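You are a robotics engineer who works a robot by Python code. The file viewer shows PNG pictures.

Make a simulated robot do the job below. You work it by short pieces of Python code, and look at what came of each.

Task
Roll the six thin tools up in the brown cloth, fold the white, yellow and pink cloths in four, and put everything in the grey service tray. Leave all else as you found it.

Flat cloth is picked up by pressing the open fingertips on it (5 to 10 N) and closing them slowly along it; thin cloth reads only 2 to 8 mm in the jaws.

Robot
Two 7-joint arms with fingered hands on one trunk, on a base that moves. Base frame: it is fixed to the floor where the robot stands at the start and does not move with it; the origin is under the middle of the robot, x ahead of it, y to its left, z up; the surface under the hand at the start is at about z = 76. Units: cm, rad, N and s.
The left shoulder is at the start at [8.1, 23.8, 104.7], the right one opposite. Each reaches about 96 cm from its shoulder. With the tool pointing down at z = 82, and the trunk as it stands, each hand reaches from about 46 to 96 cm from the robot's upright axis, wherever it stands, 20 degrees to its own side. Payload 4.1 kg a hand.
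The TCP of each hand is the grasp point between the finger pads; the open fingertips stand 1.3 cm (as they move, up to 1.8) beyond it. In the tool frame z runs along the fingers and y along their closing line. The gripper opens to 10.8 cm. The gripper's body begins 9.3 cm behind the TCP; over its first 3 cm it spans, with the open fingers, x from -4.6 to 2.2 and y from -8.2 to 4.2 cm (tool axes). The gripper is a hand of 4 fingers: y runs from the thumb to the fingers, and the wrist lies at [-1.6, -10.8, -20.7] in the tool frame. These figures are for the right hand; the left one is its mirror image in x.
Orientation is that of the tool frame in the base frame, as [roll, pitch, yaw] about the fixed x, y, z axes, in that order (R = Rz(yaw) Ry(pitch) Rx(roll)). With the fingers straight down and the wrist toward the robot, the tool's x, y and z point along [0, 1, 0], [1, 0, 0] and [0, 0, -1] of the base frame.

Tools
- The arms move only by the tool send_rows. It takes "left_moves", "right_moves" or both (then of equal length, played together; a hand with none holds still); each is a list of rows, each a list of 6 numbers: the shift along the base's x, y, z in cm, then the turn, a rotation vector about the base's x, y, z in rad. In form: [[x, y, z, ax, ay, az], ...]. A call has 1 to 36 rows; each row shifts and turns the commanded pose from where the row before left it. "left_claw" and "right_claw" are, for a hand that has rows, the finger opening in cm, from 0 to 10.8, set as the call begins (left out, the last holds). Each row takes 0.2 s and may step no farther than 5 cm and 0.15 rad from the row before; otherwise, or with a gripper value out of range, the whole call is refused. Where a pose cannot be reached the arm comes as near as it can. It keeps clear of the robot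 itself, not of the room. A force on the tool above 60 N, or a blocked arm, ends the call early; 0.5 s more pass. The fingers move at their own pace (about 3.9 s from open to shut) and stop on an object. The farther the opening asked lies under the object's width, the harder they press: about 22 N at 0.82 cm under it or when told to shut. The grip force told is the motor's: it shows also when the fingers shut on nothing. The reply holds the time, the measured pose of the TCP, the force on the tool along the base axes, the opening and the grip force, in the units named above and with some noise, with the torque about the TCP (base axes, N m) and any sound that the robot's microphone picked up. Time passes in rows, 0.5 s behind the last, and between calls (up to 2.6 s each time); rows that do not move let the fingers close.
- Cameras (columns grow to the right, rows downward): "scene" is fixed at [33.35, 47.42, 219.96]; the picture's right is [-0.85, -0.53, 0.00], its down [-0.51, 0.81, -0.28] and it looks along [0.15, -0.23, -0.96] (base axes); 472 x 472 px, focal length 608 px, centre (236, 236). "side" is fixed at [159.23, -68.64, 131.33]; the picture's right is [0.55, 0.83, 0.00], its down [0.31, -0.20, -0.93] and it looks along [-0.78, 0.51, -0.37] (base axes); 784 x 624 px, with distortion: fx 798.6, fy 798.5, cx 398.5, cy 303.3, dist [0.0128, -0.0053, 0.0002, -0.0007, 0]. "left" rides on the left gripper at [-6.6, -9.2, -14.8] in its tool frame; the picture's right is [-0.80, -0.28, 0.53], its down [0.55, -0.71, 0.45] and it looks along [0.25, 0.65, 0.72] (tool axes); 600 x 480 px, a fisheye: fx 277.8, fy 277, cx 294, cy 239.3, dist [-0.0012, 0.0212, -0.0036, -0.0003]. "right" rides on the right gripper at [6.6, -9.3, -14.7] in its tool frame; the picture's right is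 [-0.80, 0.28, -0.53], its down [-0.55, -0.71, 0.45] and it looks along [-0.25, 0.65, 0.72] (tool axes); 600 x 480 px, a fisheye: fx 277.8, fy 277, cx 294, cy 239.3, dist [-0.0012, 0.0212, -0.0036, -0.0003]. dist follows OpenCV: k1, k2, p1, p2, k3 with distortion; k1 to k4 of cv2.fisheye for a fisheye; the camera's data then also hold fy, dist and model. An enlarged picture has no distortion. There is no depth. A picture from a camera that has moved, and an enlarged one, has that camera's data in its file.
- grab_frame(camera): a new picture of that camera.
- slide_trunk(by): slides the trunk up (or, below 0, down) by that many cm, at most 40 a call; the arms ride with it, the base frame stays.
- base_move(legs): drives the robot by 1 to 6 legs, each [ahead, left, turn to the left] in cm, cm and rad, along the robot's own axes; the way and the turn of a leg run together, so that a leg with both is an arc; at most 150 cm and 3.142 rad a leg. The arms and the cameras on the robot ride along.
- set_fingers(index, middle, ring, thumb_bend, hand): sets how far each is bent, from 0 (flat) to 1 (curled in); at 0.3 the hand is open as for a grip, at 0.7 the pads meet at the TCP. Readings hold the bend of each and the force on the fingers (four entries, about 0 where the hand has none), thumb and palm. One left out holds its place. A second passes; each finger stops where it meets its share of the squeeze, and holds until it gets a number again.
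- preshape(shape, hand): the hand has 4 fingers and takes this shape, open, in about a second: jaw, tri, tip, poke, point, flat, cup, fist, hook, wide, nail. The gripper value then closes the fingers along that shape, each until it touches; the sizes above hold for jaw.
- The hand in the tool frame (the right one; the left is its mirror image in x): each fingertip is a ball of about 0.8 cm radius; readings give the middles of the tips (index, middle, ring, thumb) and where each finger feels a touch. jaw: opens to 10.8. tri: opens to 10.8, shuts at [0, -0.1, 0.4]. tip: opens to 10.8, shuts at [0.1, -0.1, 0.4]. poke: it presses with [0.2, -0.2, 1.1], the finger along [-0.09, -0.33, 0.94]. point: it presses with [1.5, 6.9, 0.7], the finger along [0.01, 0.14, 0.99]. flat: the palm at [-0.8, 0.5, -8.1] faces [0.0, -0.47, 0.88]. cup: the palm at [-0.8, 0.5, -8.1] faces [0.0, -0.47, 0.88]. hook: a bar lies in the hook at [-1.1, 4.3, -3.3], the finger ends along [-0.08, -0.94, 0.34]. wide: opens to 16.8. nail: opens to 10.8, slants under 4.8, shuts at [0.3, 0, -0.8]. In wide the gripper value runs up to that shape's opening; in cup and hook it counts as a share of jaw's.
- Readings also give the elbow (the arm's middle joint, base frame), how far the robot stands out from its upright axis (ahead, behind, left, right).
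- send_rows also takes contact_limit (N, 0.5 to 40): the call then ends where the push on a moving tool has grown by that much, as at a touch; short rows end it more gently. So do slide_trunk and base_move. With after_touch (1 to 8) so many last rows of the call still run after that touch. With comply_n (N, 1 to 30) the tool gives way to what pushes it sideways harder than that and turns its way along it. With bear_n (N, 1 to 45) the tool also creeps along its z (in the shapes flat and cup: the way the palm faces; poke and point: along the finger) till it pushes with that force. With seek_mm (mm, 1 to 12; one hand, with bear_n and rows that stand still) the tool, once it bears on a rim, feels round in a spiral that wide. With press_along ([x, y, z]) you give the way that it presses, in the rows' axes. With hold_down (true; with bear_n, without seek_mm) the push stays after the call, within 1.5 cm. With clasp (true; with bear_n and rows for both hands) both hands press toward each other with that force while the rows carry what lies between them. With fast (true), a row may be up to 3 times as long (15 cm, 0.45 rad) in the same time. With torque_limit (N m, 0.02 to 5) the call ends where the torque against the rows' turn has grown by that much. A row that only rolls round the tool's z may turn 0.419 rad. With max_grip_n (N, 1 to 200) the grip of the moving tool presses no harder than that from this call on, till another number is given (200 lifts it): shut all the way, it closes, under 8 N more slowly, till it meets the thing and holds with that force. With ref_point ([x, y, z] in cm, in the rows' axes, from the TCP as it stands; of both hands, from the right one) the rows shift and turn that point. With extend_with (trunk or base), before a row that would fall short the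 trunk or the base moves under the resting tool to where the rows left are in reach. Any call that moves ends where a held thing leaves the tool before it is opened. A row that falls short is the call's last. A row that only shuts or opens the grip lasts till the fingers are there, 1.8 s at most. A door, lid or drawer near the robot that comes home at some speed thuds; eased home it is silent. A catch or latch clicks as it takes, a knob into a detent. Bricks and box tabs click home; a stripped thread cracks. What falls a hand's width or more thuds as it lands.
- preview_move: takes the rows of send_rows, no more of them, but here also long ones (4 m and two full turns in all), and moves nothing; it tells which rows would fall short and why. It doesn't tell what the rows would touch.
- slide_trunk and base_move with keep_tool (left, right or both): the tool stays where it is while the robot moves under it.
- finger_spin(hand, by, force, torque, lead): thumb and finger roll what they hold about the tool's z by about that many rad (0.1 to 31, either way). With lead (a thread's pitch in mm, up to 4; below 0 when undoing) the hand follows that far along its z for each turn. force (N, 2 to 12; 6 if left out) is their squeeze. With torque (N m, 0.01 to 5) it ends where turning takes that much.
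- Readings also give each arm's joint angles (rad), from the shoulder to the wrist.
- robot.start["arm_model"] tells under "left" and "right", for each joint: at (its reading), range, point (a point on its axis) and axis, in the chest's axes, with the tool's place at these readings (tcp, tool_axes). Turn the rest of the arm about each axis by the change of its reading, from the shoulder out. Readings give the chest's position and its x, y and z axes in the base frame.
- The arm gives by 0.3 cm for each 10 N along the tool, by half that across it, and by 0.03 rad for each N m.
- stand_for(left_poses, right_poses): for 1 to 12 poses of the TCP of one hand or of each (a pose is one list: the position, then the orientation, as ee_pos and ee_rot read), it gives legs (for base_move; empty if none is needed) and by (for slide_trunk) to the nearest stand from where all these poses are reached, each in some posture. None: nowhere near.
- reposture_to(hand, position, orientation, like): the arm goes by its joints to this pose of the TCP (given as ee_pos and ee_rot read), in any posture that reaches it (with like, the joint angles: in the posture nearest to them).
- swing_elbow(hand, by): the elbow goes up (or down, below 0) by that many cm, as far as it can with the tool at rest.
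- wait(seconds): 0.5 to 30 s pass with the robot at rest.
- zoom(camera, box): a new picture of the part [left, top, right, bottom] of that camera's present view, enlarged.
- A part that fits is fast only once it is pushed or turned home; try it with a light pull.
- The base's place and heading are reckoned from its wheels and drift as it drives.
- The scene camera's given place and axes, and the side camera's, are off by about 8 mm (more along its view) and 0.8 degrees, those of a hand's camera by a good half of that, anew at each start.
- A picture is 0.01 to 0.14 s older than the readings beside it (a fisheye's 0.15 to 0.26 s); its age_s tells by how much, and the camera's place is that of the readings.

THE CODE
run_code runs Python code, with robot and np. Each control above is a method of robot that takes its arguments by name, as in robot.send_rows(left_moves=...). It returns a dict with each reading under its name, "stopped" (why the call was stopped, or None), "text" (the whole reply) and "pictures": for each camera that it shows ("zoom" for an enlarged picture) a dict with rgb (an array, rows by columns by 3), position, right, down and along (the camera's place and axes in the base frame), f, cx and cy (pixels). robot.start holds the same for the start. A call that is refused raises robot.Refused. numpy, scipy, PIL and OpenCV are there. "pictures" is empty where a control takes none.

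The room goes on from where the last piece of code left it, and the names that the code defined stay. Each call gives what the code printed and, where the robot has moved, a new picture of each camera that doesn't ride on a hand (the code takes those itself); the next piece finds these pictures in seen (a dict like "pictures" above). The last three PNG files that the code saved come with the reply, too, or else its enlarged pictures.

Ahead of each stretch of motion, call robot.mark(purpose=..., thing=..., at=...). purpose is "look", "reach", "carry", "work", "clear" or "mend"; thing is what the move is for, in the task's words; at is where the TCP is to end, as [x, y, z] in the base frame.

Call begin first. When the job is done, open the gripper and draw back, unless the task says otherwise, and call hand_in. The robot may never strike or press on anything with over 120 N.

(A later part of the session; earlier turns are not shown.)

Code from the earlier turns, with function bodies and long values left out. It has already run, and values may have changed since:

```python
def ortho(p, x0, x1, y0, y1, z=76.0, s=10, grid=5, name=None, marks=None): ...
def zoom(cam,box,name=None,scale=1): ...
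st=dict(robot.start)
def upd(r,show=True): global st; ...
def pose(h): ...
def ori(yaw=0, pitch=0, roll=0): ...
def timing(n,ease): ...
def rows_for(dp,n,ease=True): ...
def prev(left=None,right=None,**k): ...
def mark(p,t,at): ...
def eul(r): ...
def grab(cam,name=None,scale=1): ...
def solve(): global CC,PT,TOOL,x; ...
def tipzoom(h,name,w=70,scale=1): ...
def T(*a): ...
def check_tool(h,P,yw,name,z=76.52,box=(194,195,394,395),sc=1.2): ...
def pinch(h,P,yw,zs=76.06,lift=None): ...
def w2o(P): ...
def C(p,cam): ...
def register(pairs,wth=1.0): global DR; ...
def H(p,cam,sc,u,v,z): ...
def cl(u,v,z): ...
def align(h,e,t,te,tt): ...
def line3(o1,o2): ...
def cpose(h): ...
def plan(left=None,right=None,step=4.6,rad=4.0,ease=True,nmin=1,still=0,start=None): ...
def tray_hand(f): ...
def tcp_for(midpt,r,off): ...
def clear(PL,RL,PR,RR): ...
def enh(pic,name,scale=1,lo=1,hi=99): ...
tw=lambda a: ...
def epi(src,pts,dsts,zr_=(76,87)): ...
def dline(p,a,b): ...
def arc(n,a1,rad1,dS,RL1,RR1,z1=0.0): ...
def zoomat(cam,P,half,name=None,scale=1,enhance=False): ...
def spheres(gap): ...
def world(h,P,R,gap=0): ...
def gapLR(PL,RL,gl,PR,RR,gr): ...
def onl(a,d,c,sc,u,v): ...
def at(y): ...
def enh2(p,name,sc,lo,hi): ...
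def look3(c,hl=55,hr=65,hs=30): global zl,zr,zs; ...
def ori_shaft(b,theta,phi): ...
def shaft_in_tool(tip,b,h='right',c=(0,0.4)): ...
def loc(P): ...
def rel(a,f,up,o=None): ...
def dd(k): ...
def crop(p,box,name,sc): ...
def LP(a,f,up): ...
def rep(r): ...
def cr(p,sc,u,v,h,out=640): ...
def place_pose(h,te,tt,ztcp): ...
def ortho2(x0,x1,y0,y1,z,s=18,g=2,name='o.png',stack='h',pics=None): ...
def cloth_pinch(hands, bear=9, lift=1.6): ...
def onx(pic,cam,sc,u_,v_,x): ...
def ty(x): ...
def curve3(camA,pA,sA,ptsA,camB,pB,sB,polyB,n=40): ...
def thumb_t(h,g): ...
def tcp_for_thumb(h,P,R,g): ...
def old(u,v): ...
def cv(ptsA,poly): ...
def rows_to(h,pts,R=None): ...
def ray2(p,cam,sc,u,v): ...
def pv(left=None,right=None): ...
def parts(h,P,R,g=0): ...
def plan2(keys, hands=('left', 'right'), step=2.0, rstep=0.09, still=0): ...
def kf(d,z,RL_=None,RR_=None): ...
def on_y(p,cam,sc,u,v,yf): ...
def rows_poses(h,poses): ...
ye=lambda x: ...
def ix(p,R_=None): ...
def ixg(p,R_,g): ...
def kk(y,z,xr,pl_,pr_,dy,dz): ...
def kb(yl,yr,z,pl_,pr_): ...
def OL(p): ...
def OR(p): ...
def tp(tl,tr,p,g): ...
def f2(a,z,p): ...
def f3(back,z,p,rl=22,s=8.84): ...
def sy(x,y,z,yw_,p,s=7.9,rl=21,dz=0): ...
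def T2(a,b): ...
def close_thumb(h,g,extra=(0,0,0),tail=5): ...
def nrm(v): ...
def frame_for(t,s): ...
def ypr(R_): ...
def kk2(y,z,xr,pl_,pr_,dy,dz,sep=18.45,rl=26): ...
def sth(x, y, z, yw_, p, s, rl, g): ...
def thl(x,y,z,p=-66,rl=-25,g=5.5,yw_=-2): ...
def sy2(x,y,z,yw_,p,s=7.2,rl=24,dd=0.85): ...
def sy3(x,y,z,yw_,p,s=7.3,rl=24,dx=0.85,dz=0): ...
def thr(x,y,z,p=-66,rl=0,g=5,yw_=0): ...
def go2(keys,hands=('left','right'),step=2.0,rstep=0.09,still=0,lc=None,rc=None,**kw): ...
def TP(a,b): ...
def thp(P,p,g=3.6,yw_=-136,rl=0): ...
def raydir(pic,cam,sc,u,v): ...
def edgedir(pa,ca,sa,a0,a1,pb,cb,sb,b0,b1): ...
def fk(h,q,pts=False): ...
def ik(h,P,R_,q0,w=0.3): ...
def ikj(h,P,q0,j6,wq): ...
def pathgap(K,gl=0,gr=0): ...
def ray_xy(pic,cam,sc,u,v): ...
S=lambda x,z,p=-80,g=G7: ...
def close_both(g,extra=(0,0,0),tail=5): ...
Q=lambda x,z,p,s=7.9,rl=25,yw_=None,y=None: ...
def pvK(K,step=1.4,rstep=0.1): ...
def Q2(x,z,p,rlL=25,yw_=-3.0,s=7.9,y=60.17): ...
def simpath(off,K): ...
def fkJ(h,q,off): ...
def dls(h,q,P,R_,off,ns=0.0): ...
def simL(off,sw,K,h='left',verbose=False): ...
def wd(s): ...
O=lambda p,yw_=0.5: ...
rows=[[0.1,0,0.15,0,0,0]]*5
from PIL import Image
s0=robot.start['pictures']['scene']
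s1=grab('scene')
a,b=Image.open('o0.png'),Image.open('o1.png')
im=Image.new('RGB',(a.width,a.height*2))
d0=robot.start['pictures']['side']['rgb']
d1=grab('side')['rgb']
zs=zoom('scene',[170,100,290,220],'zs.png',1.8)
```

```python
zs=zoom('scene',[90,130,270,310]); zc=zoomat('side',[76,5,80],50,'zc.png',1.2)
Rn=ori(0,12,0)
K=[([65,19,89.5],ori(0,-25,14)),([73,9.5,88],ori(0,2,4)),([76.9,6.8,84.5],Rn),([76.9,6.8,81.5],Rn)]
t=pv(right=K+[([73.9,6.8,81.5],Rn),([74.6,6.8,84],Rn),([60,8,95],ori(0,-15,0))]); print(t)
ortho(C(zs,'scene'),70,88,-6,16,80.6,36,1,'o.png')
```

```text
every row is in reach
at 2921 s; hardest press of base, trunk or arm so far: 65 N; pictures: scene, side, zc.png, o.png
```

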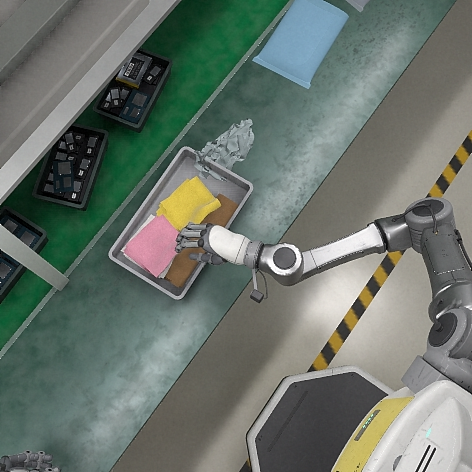

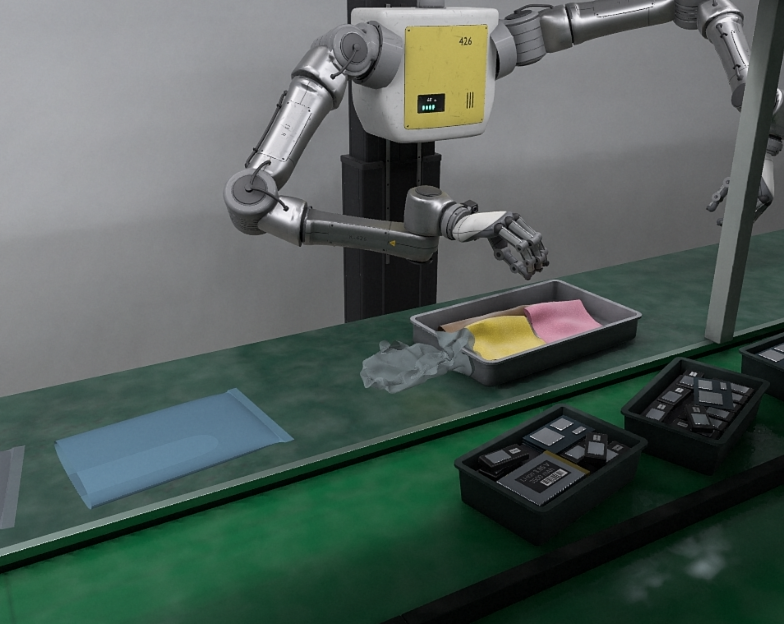

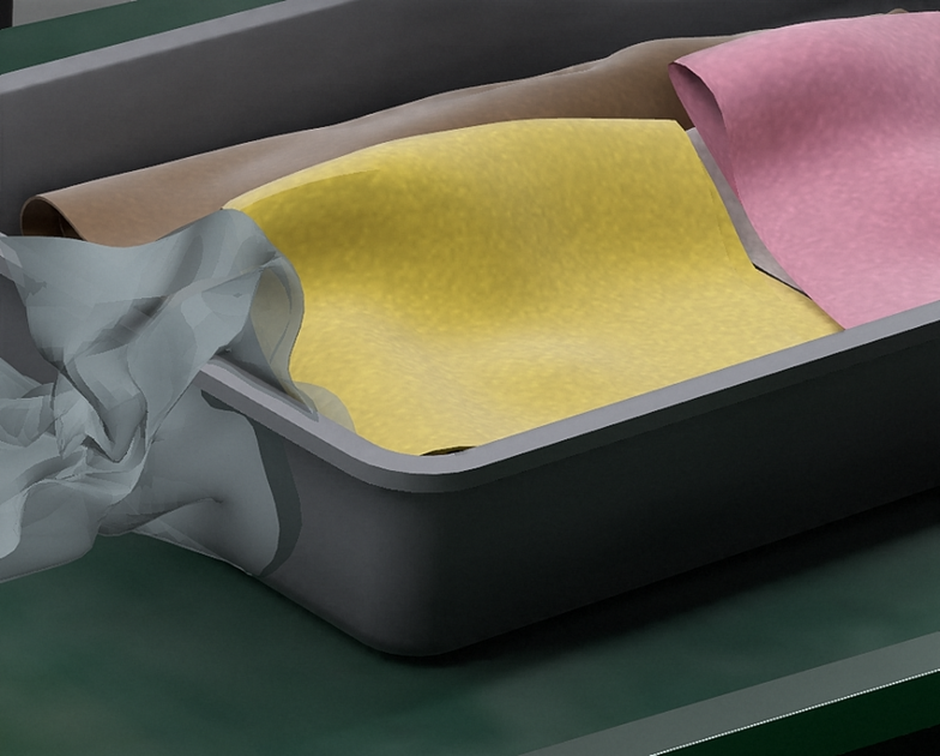

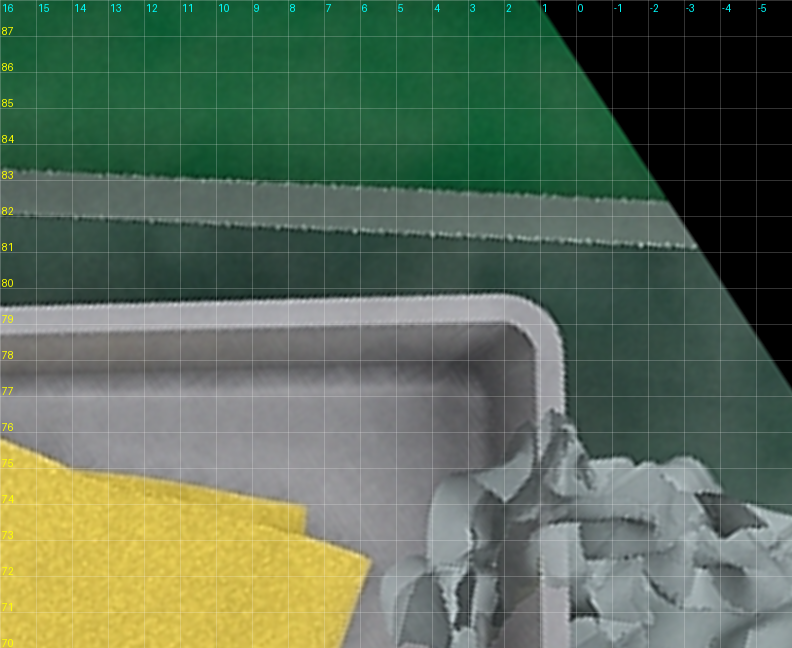

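```python
K=[([65,19,89.5],ori(0,-25,14)),([73,10,88],ori(0,2,4)),([76.9,7.4,84.5],Rn),([76.9,7.4,81.6],Rn)]
mark('mend','grey service tray',K[-1][0])
r=go2([(k,) for k in K],hands=('right',),step=1.4,still=0,rc=8)
P,R_=pose('right'); print([(P+R_.apply(t)).round(1).tolist() for t in st['right_fingertips']])
zc=zoomat('side',[78,6,80],45,'zc.png',1.2); zb=zoomat('right',[80,7,80],90,'zb.png',1.2)
```

```text
t=2926.8 stopped=None
 L p=[60.08, 76.91, 87.0] r=[-2.396, 0.33, 1.931] F=[0.0, -1.0, -0.1] gap=2.09 g=0.0 elb=[35.1, 91.8, 128.7]
 R p=[76.92, 7.41, 81.7] r=[-2.937, -0.002, 1.574] F=[2.6, -3.4, 0.2] gap=8.09 g=0.0 elb=[38.5, -5.0, 112.8]
[[81.5, 8.3, 80.3], [81.4, 6.4, 80.3], [81.6, 4.6, 80.7], [72.2, 6.9, 82.4]]
at 2927 s; hardest press of base, trunk or arm so far: 65 N; pictures: scene, side, zc.png, zb.png
```

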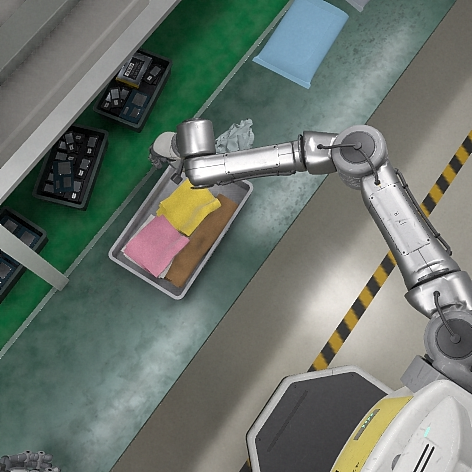

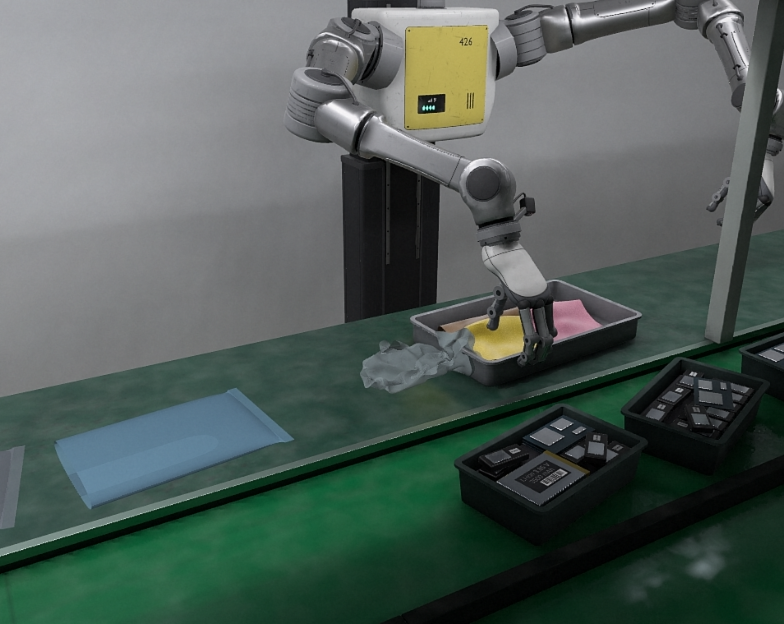

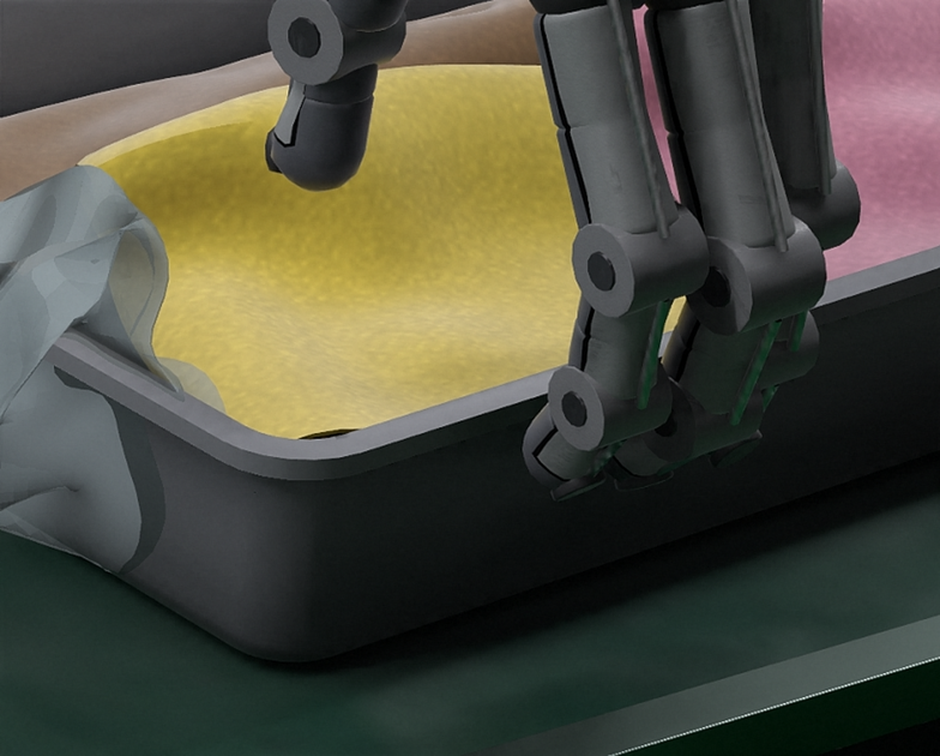

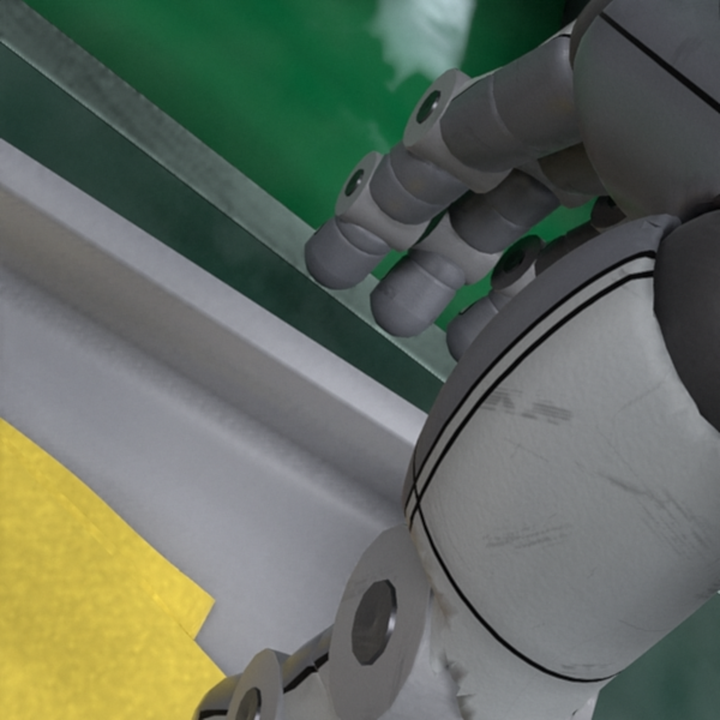

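```python
mark('mend','grey service tray',[74.0,7.4,81.6])
r=upd(robot.send_rows(right_moves=[[-0.29,0,0,0,0,0]]*10,contact_limit=12))
print(r['right_finger forces'] if 'right_finger forces' in r else '')
zs=zoom('scene',[90,110,290,310]); ortho(C(zs,'scene'),54,86,-18,38,78,16,2,'o.png')
zc=zoomat('side',[72,8,79],100,'zc.png',1.3)
```

```text
t=2929.3 stopped=None
 L p=[60.09, 76.91, 87.0] r=[-2.396, 0.33, 1.931] F=[0.1, -1.1, -0.1] gap=2.09 g=0.1 elb=[35.1, 91.8, 128.7]
 R p=[74.08, 7.41, 81.67] r=[-2.937, -0.002, 1.574] F=[4.1, -2.5, 0.5] gap=8.27 g=0.1 elb=[36.7, -7.3, 113.6]
[0.4, 0.3, 0.0, 0.1, 0.0, 0.1]
at 2930 s; hardest press of base, trunk or arm so far: 65 N; pictures: scene, side, o.png, zc.png
```

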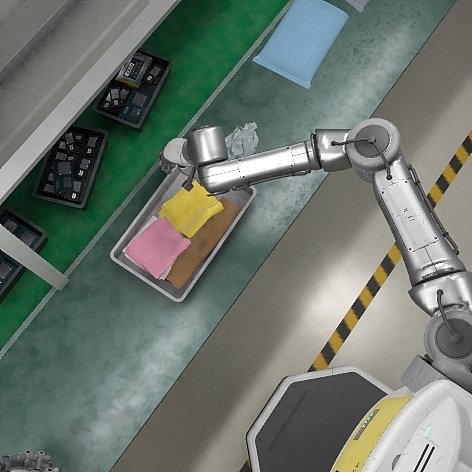

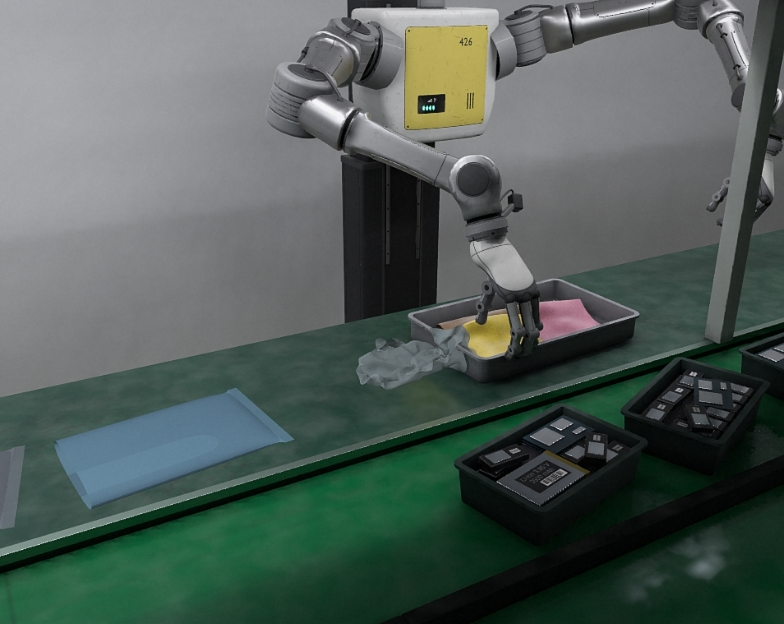

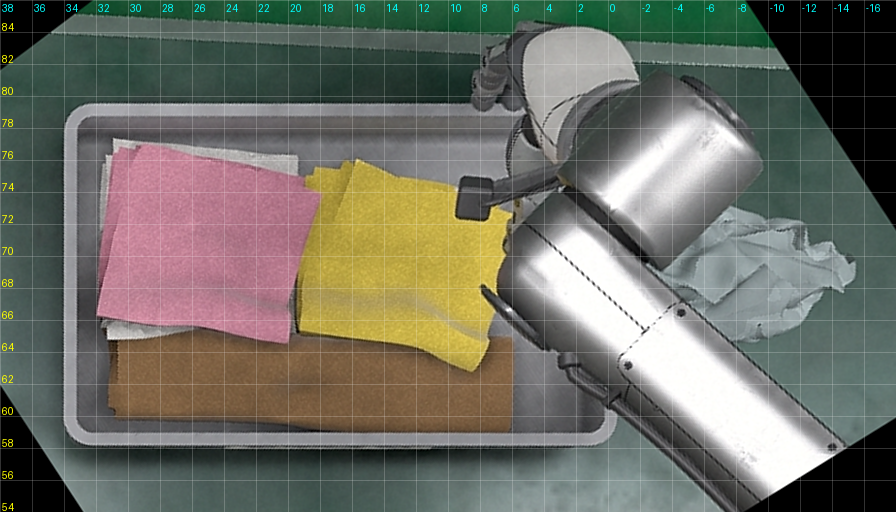

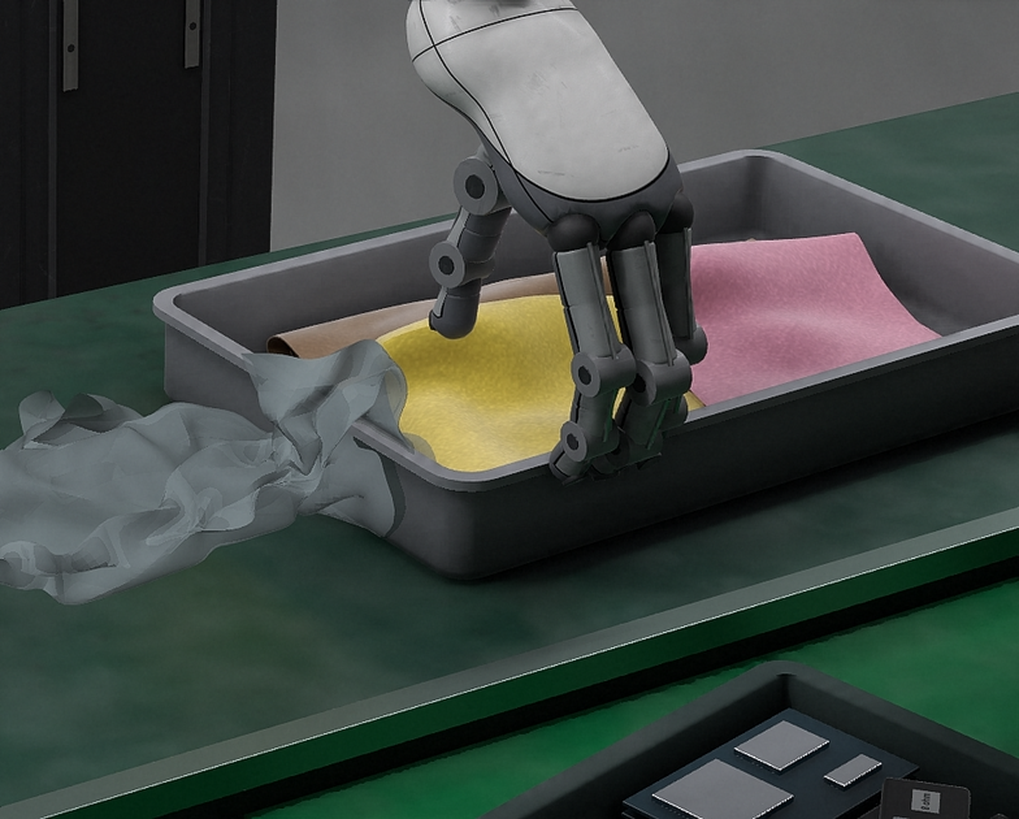

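```python
r=upd(robot.send_rows(right_moves=[[-0.25,0,0,0,0,0]]*4,contact_limit=12))
RLq=pose('left')[1]
K=[(([60,77.1,87.6],RLq),([74.0,7.4,82.2],Rn)),(([59.5,77.5,90],RLq),([74.0,7.4,87],ori(0,9,0))),(([55,78.5,95],ori(4,36,-25)),([64,6,95],ori(0,-6,0))),(([51,79,98],ori(4,32,-25)),([50,4,99],ori(0,-20,0)))]
t=pvK(K,1.6,0.09); print(t)
if t=='ok':
    mark('clear','grey service tray',K[-1][1][0])
    r=go2(K,step=1.6,still=2,lc=10.8,rc=10.8)
    zs=zoom('scene',[90,110,290,310]); ortho(C(zs,'scene'),54,86,-18,38,78,18,2,'o.png')
    zc=zoomat('side',[70,10,79],150,'zc.png',1.4)
    zb=zoomat('right',[68,17,78],130,'zb.png',1.5)
```

```text
t=2931.6 stopped=None
 L p=[60.09, 76.91, 87.0] r=[-2.396, 0.33, 1.931] F=[0.1, -1.0, -0.2] gap=2.09 g=0.0 elb=[35.1, 91.8, 128.7]
 R p=[73.06, 7.4, 81.64] r=[-2.937, -0.002, 1.574] F=[3.6, -3.4, 0.4] gap=8.16 g=0.0 elb=[36.1, -8.1, 113.7]
ok
t=2938.0 stopped=None
 L p=[50.96, 79.0, 97.98] r=[-2.541, 0.361, 1.883] F=[0.3, 0.1, -0.5] gap=10.7 g=0.2 elb=[20.2, 98.9, 132.7]
 R p=[49.99, 3.94, 99.01] r=[2.798, 0.005, 1.571] F=[1.3, -0.4, -1.9] gap=10.45 g=0.1 elb=[10.3, -19.6, 127.8]
at 2938 s; hardest press of base, trunk or arm so far: 65 N; pictures: scene, side, o.png, zc.png, zb.png
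```

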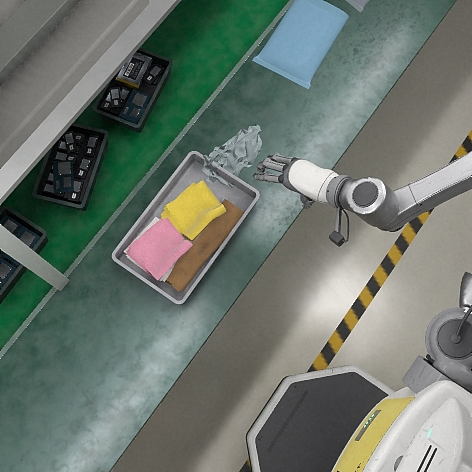

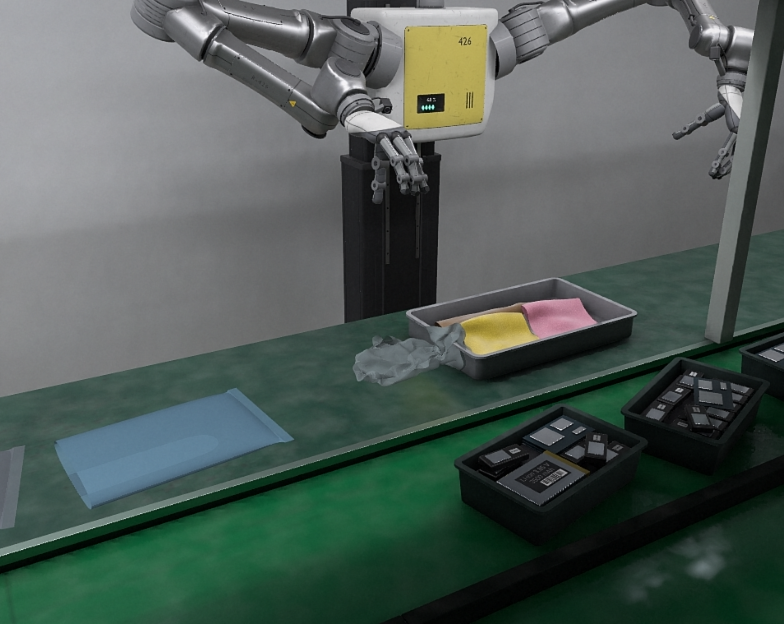

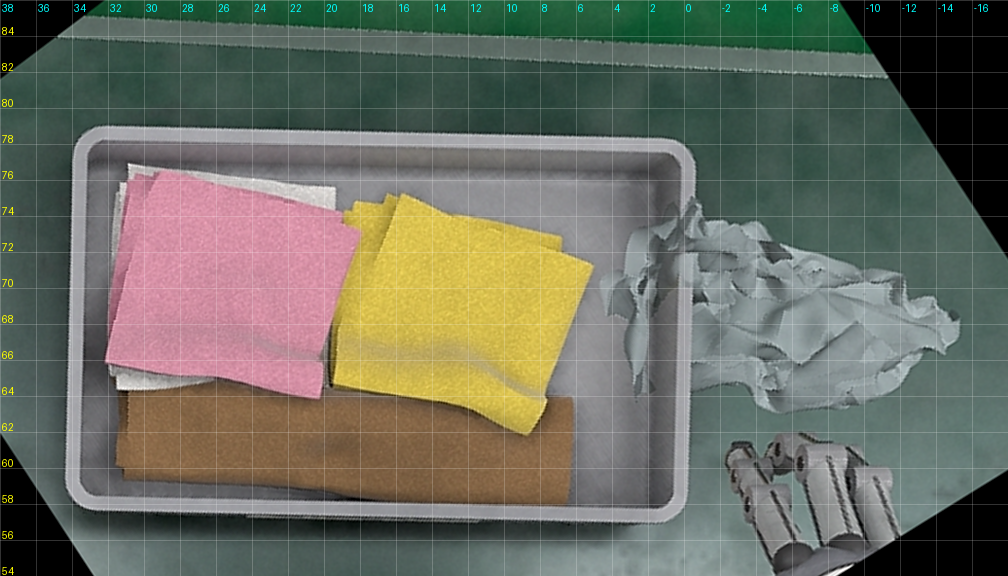

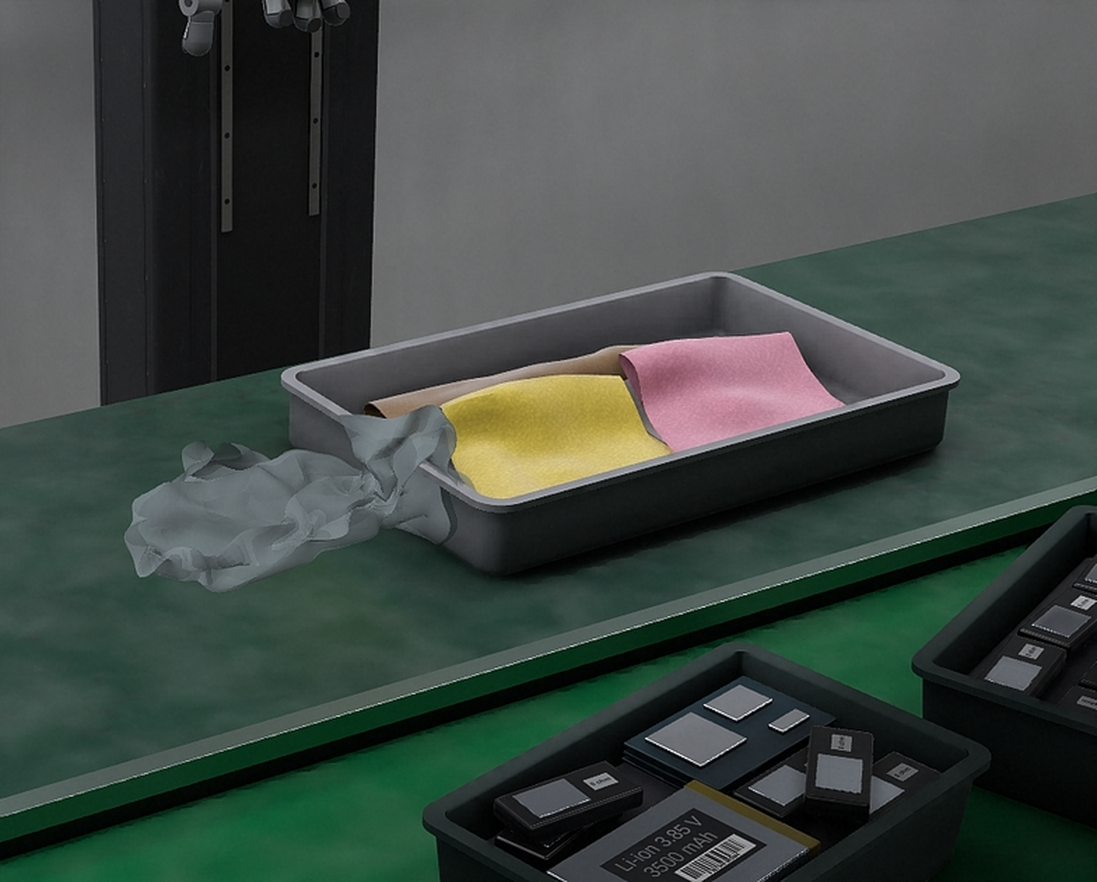

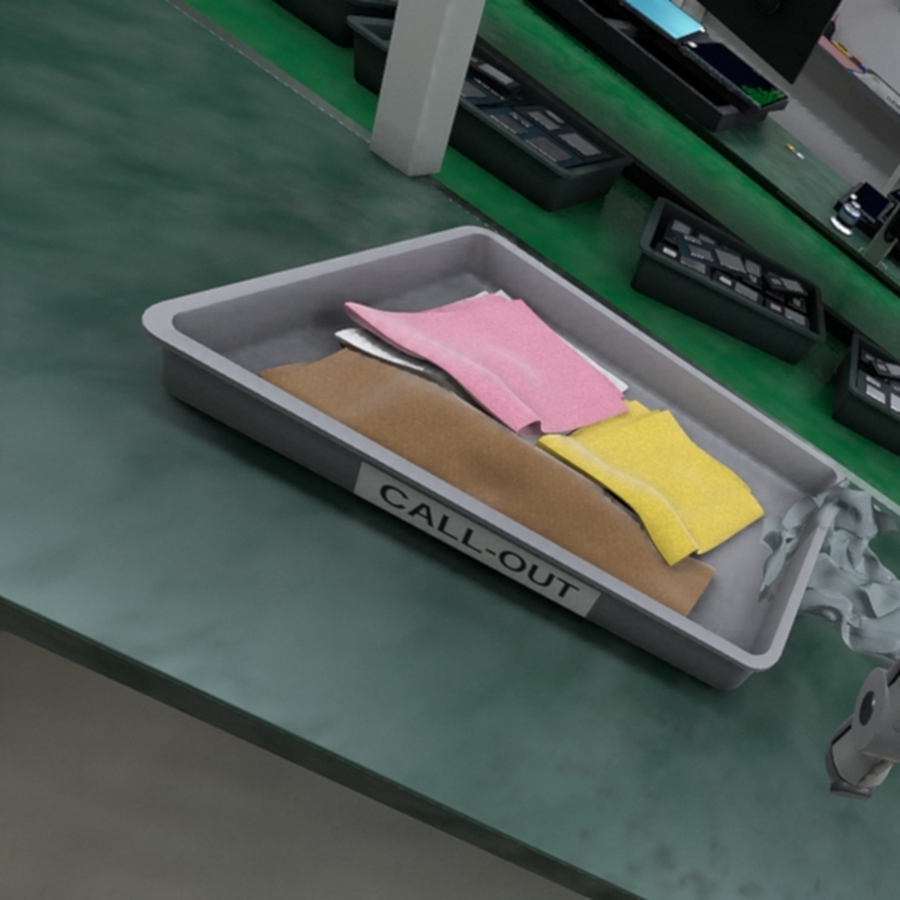

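Request:
hand_in()

```text
Handed in.
```

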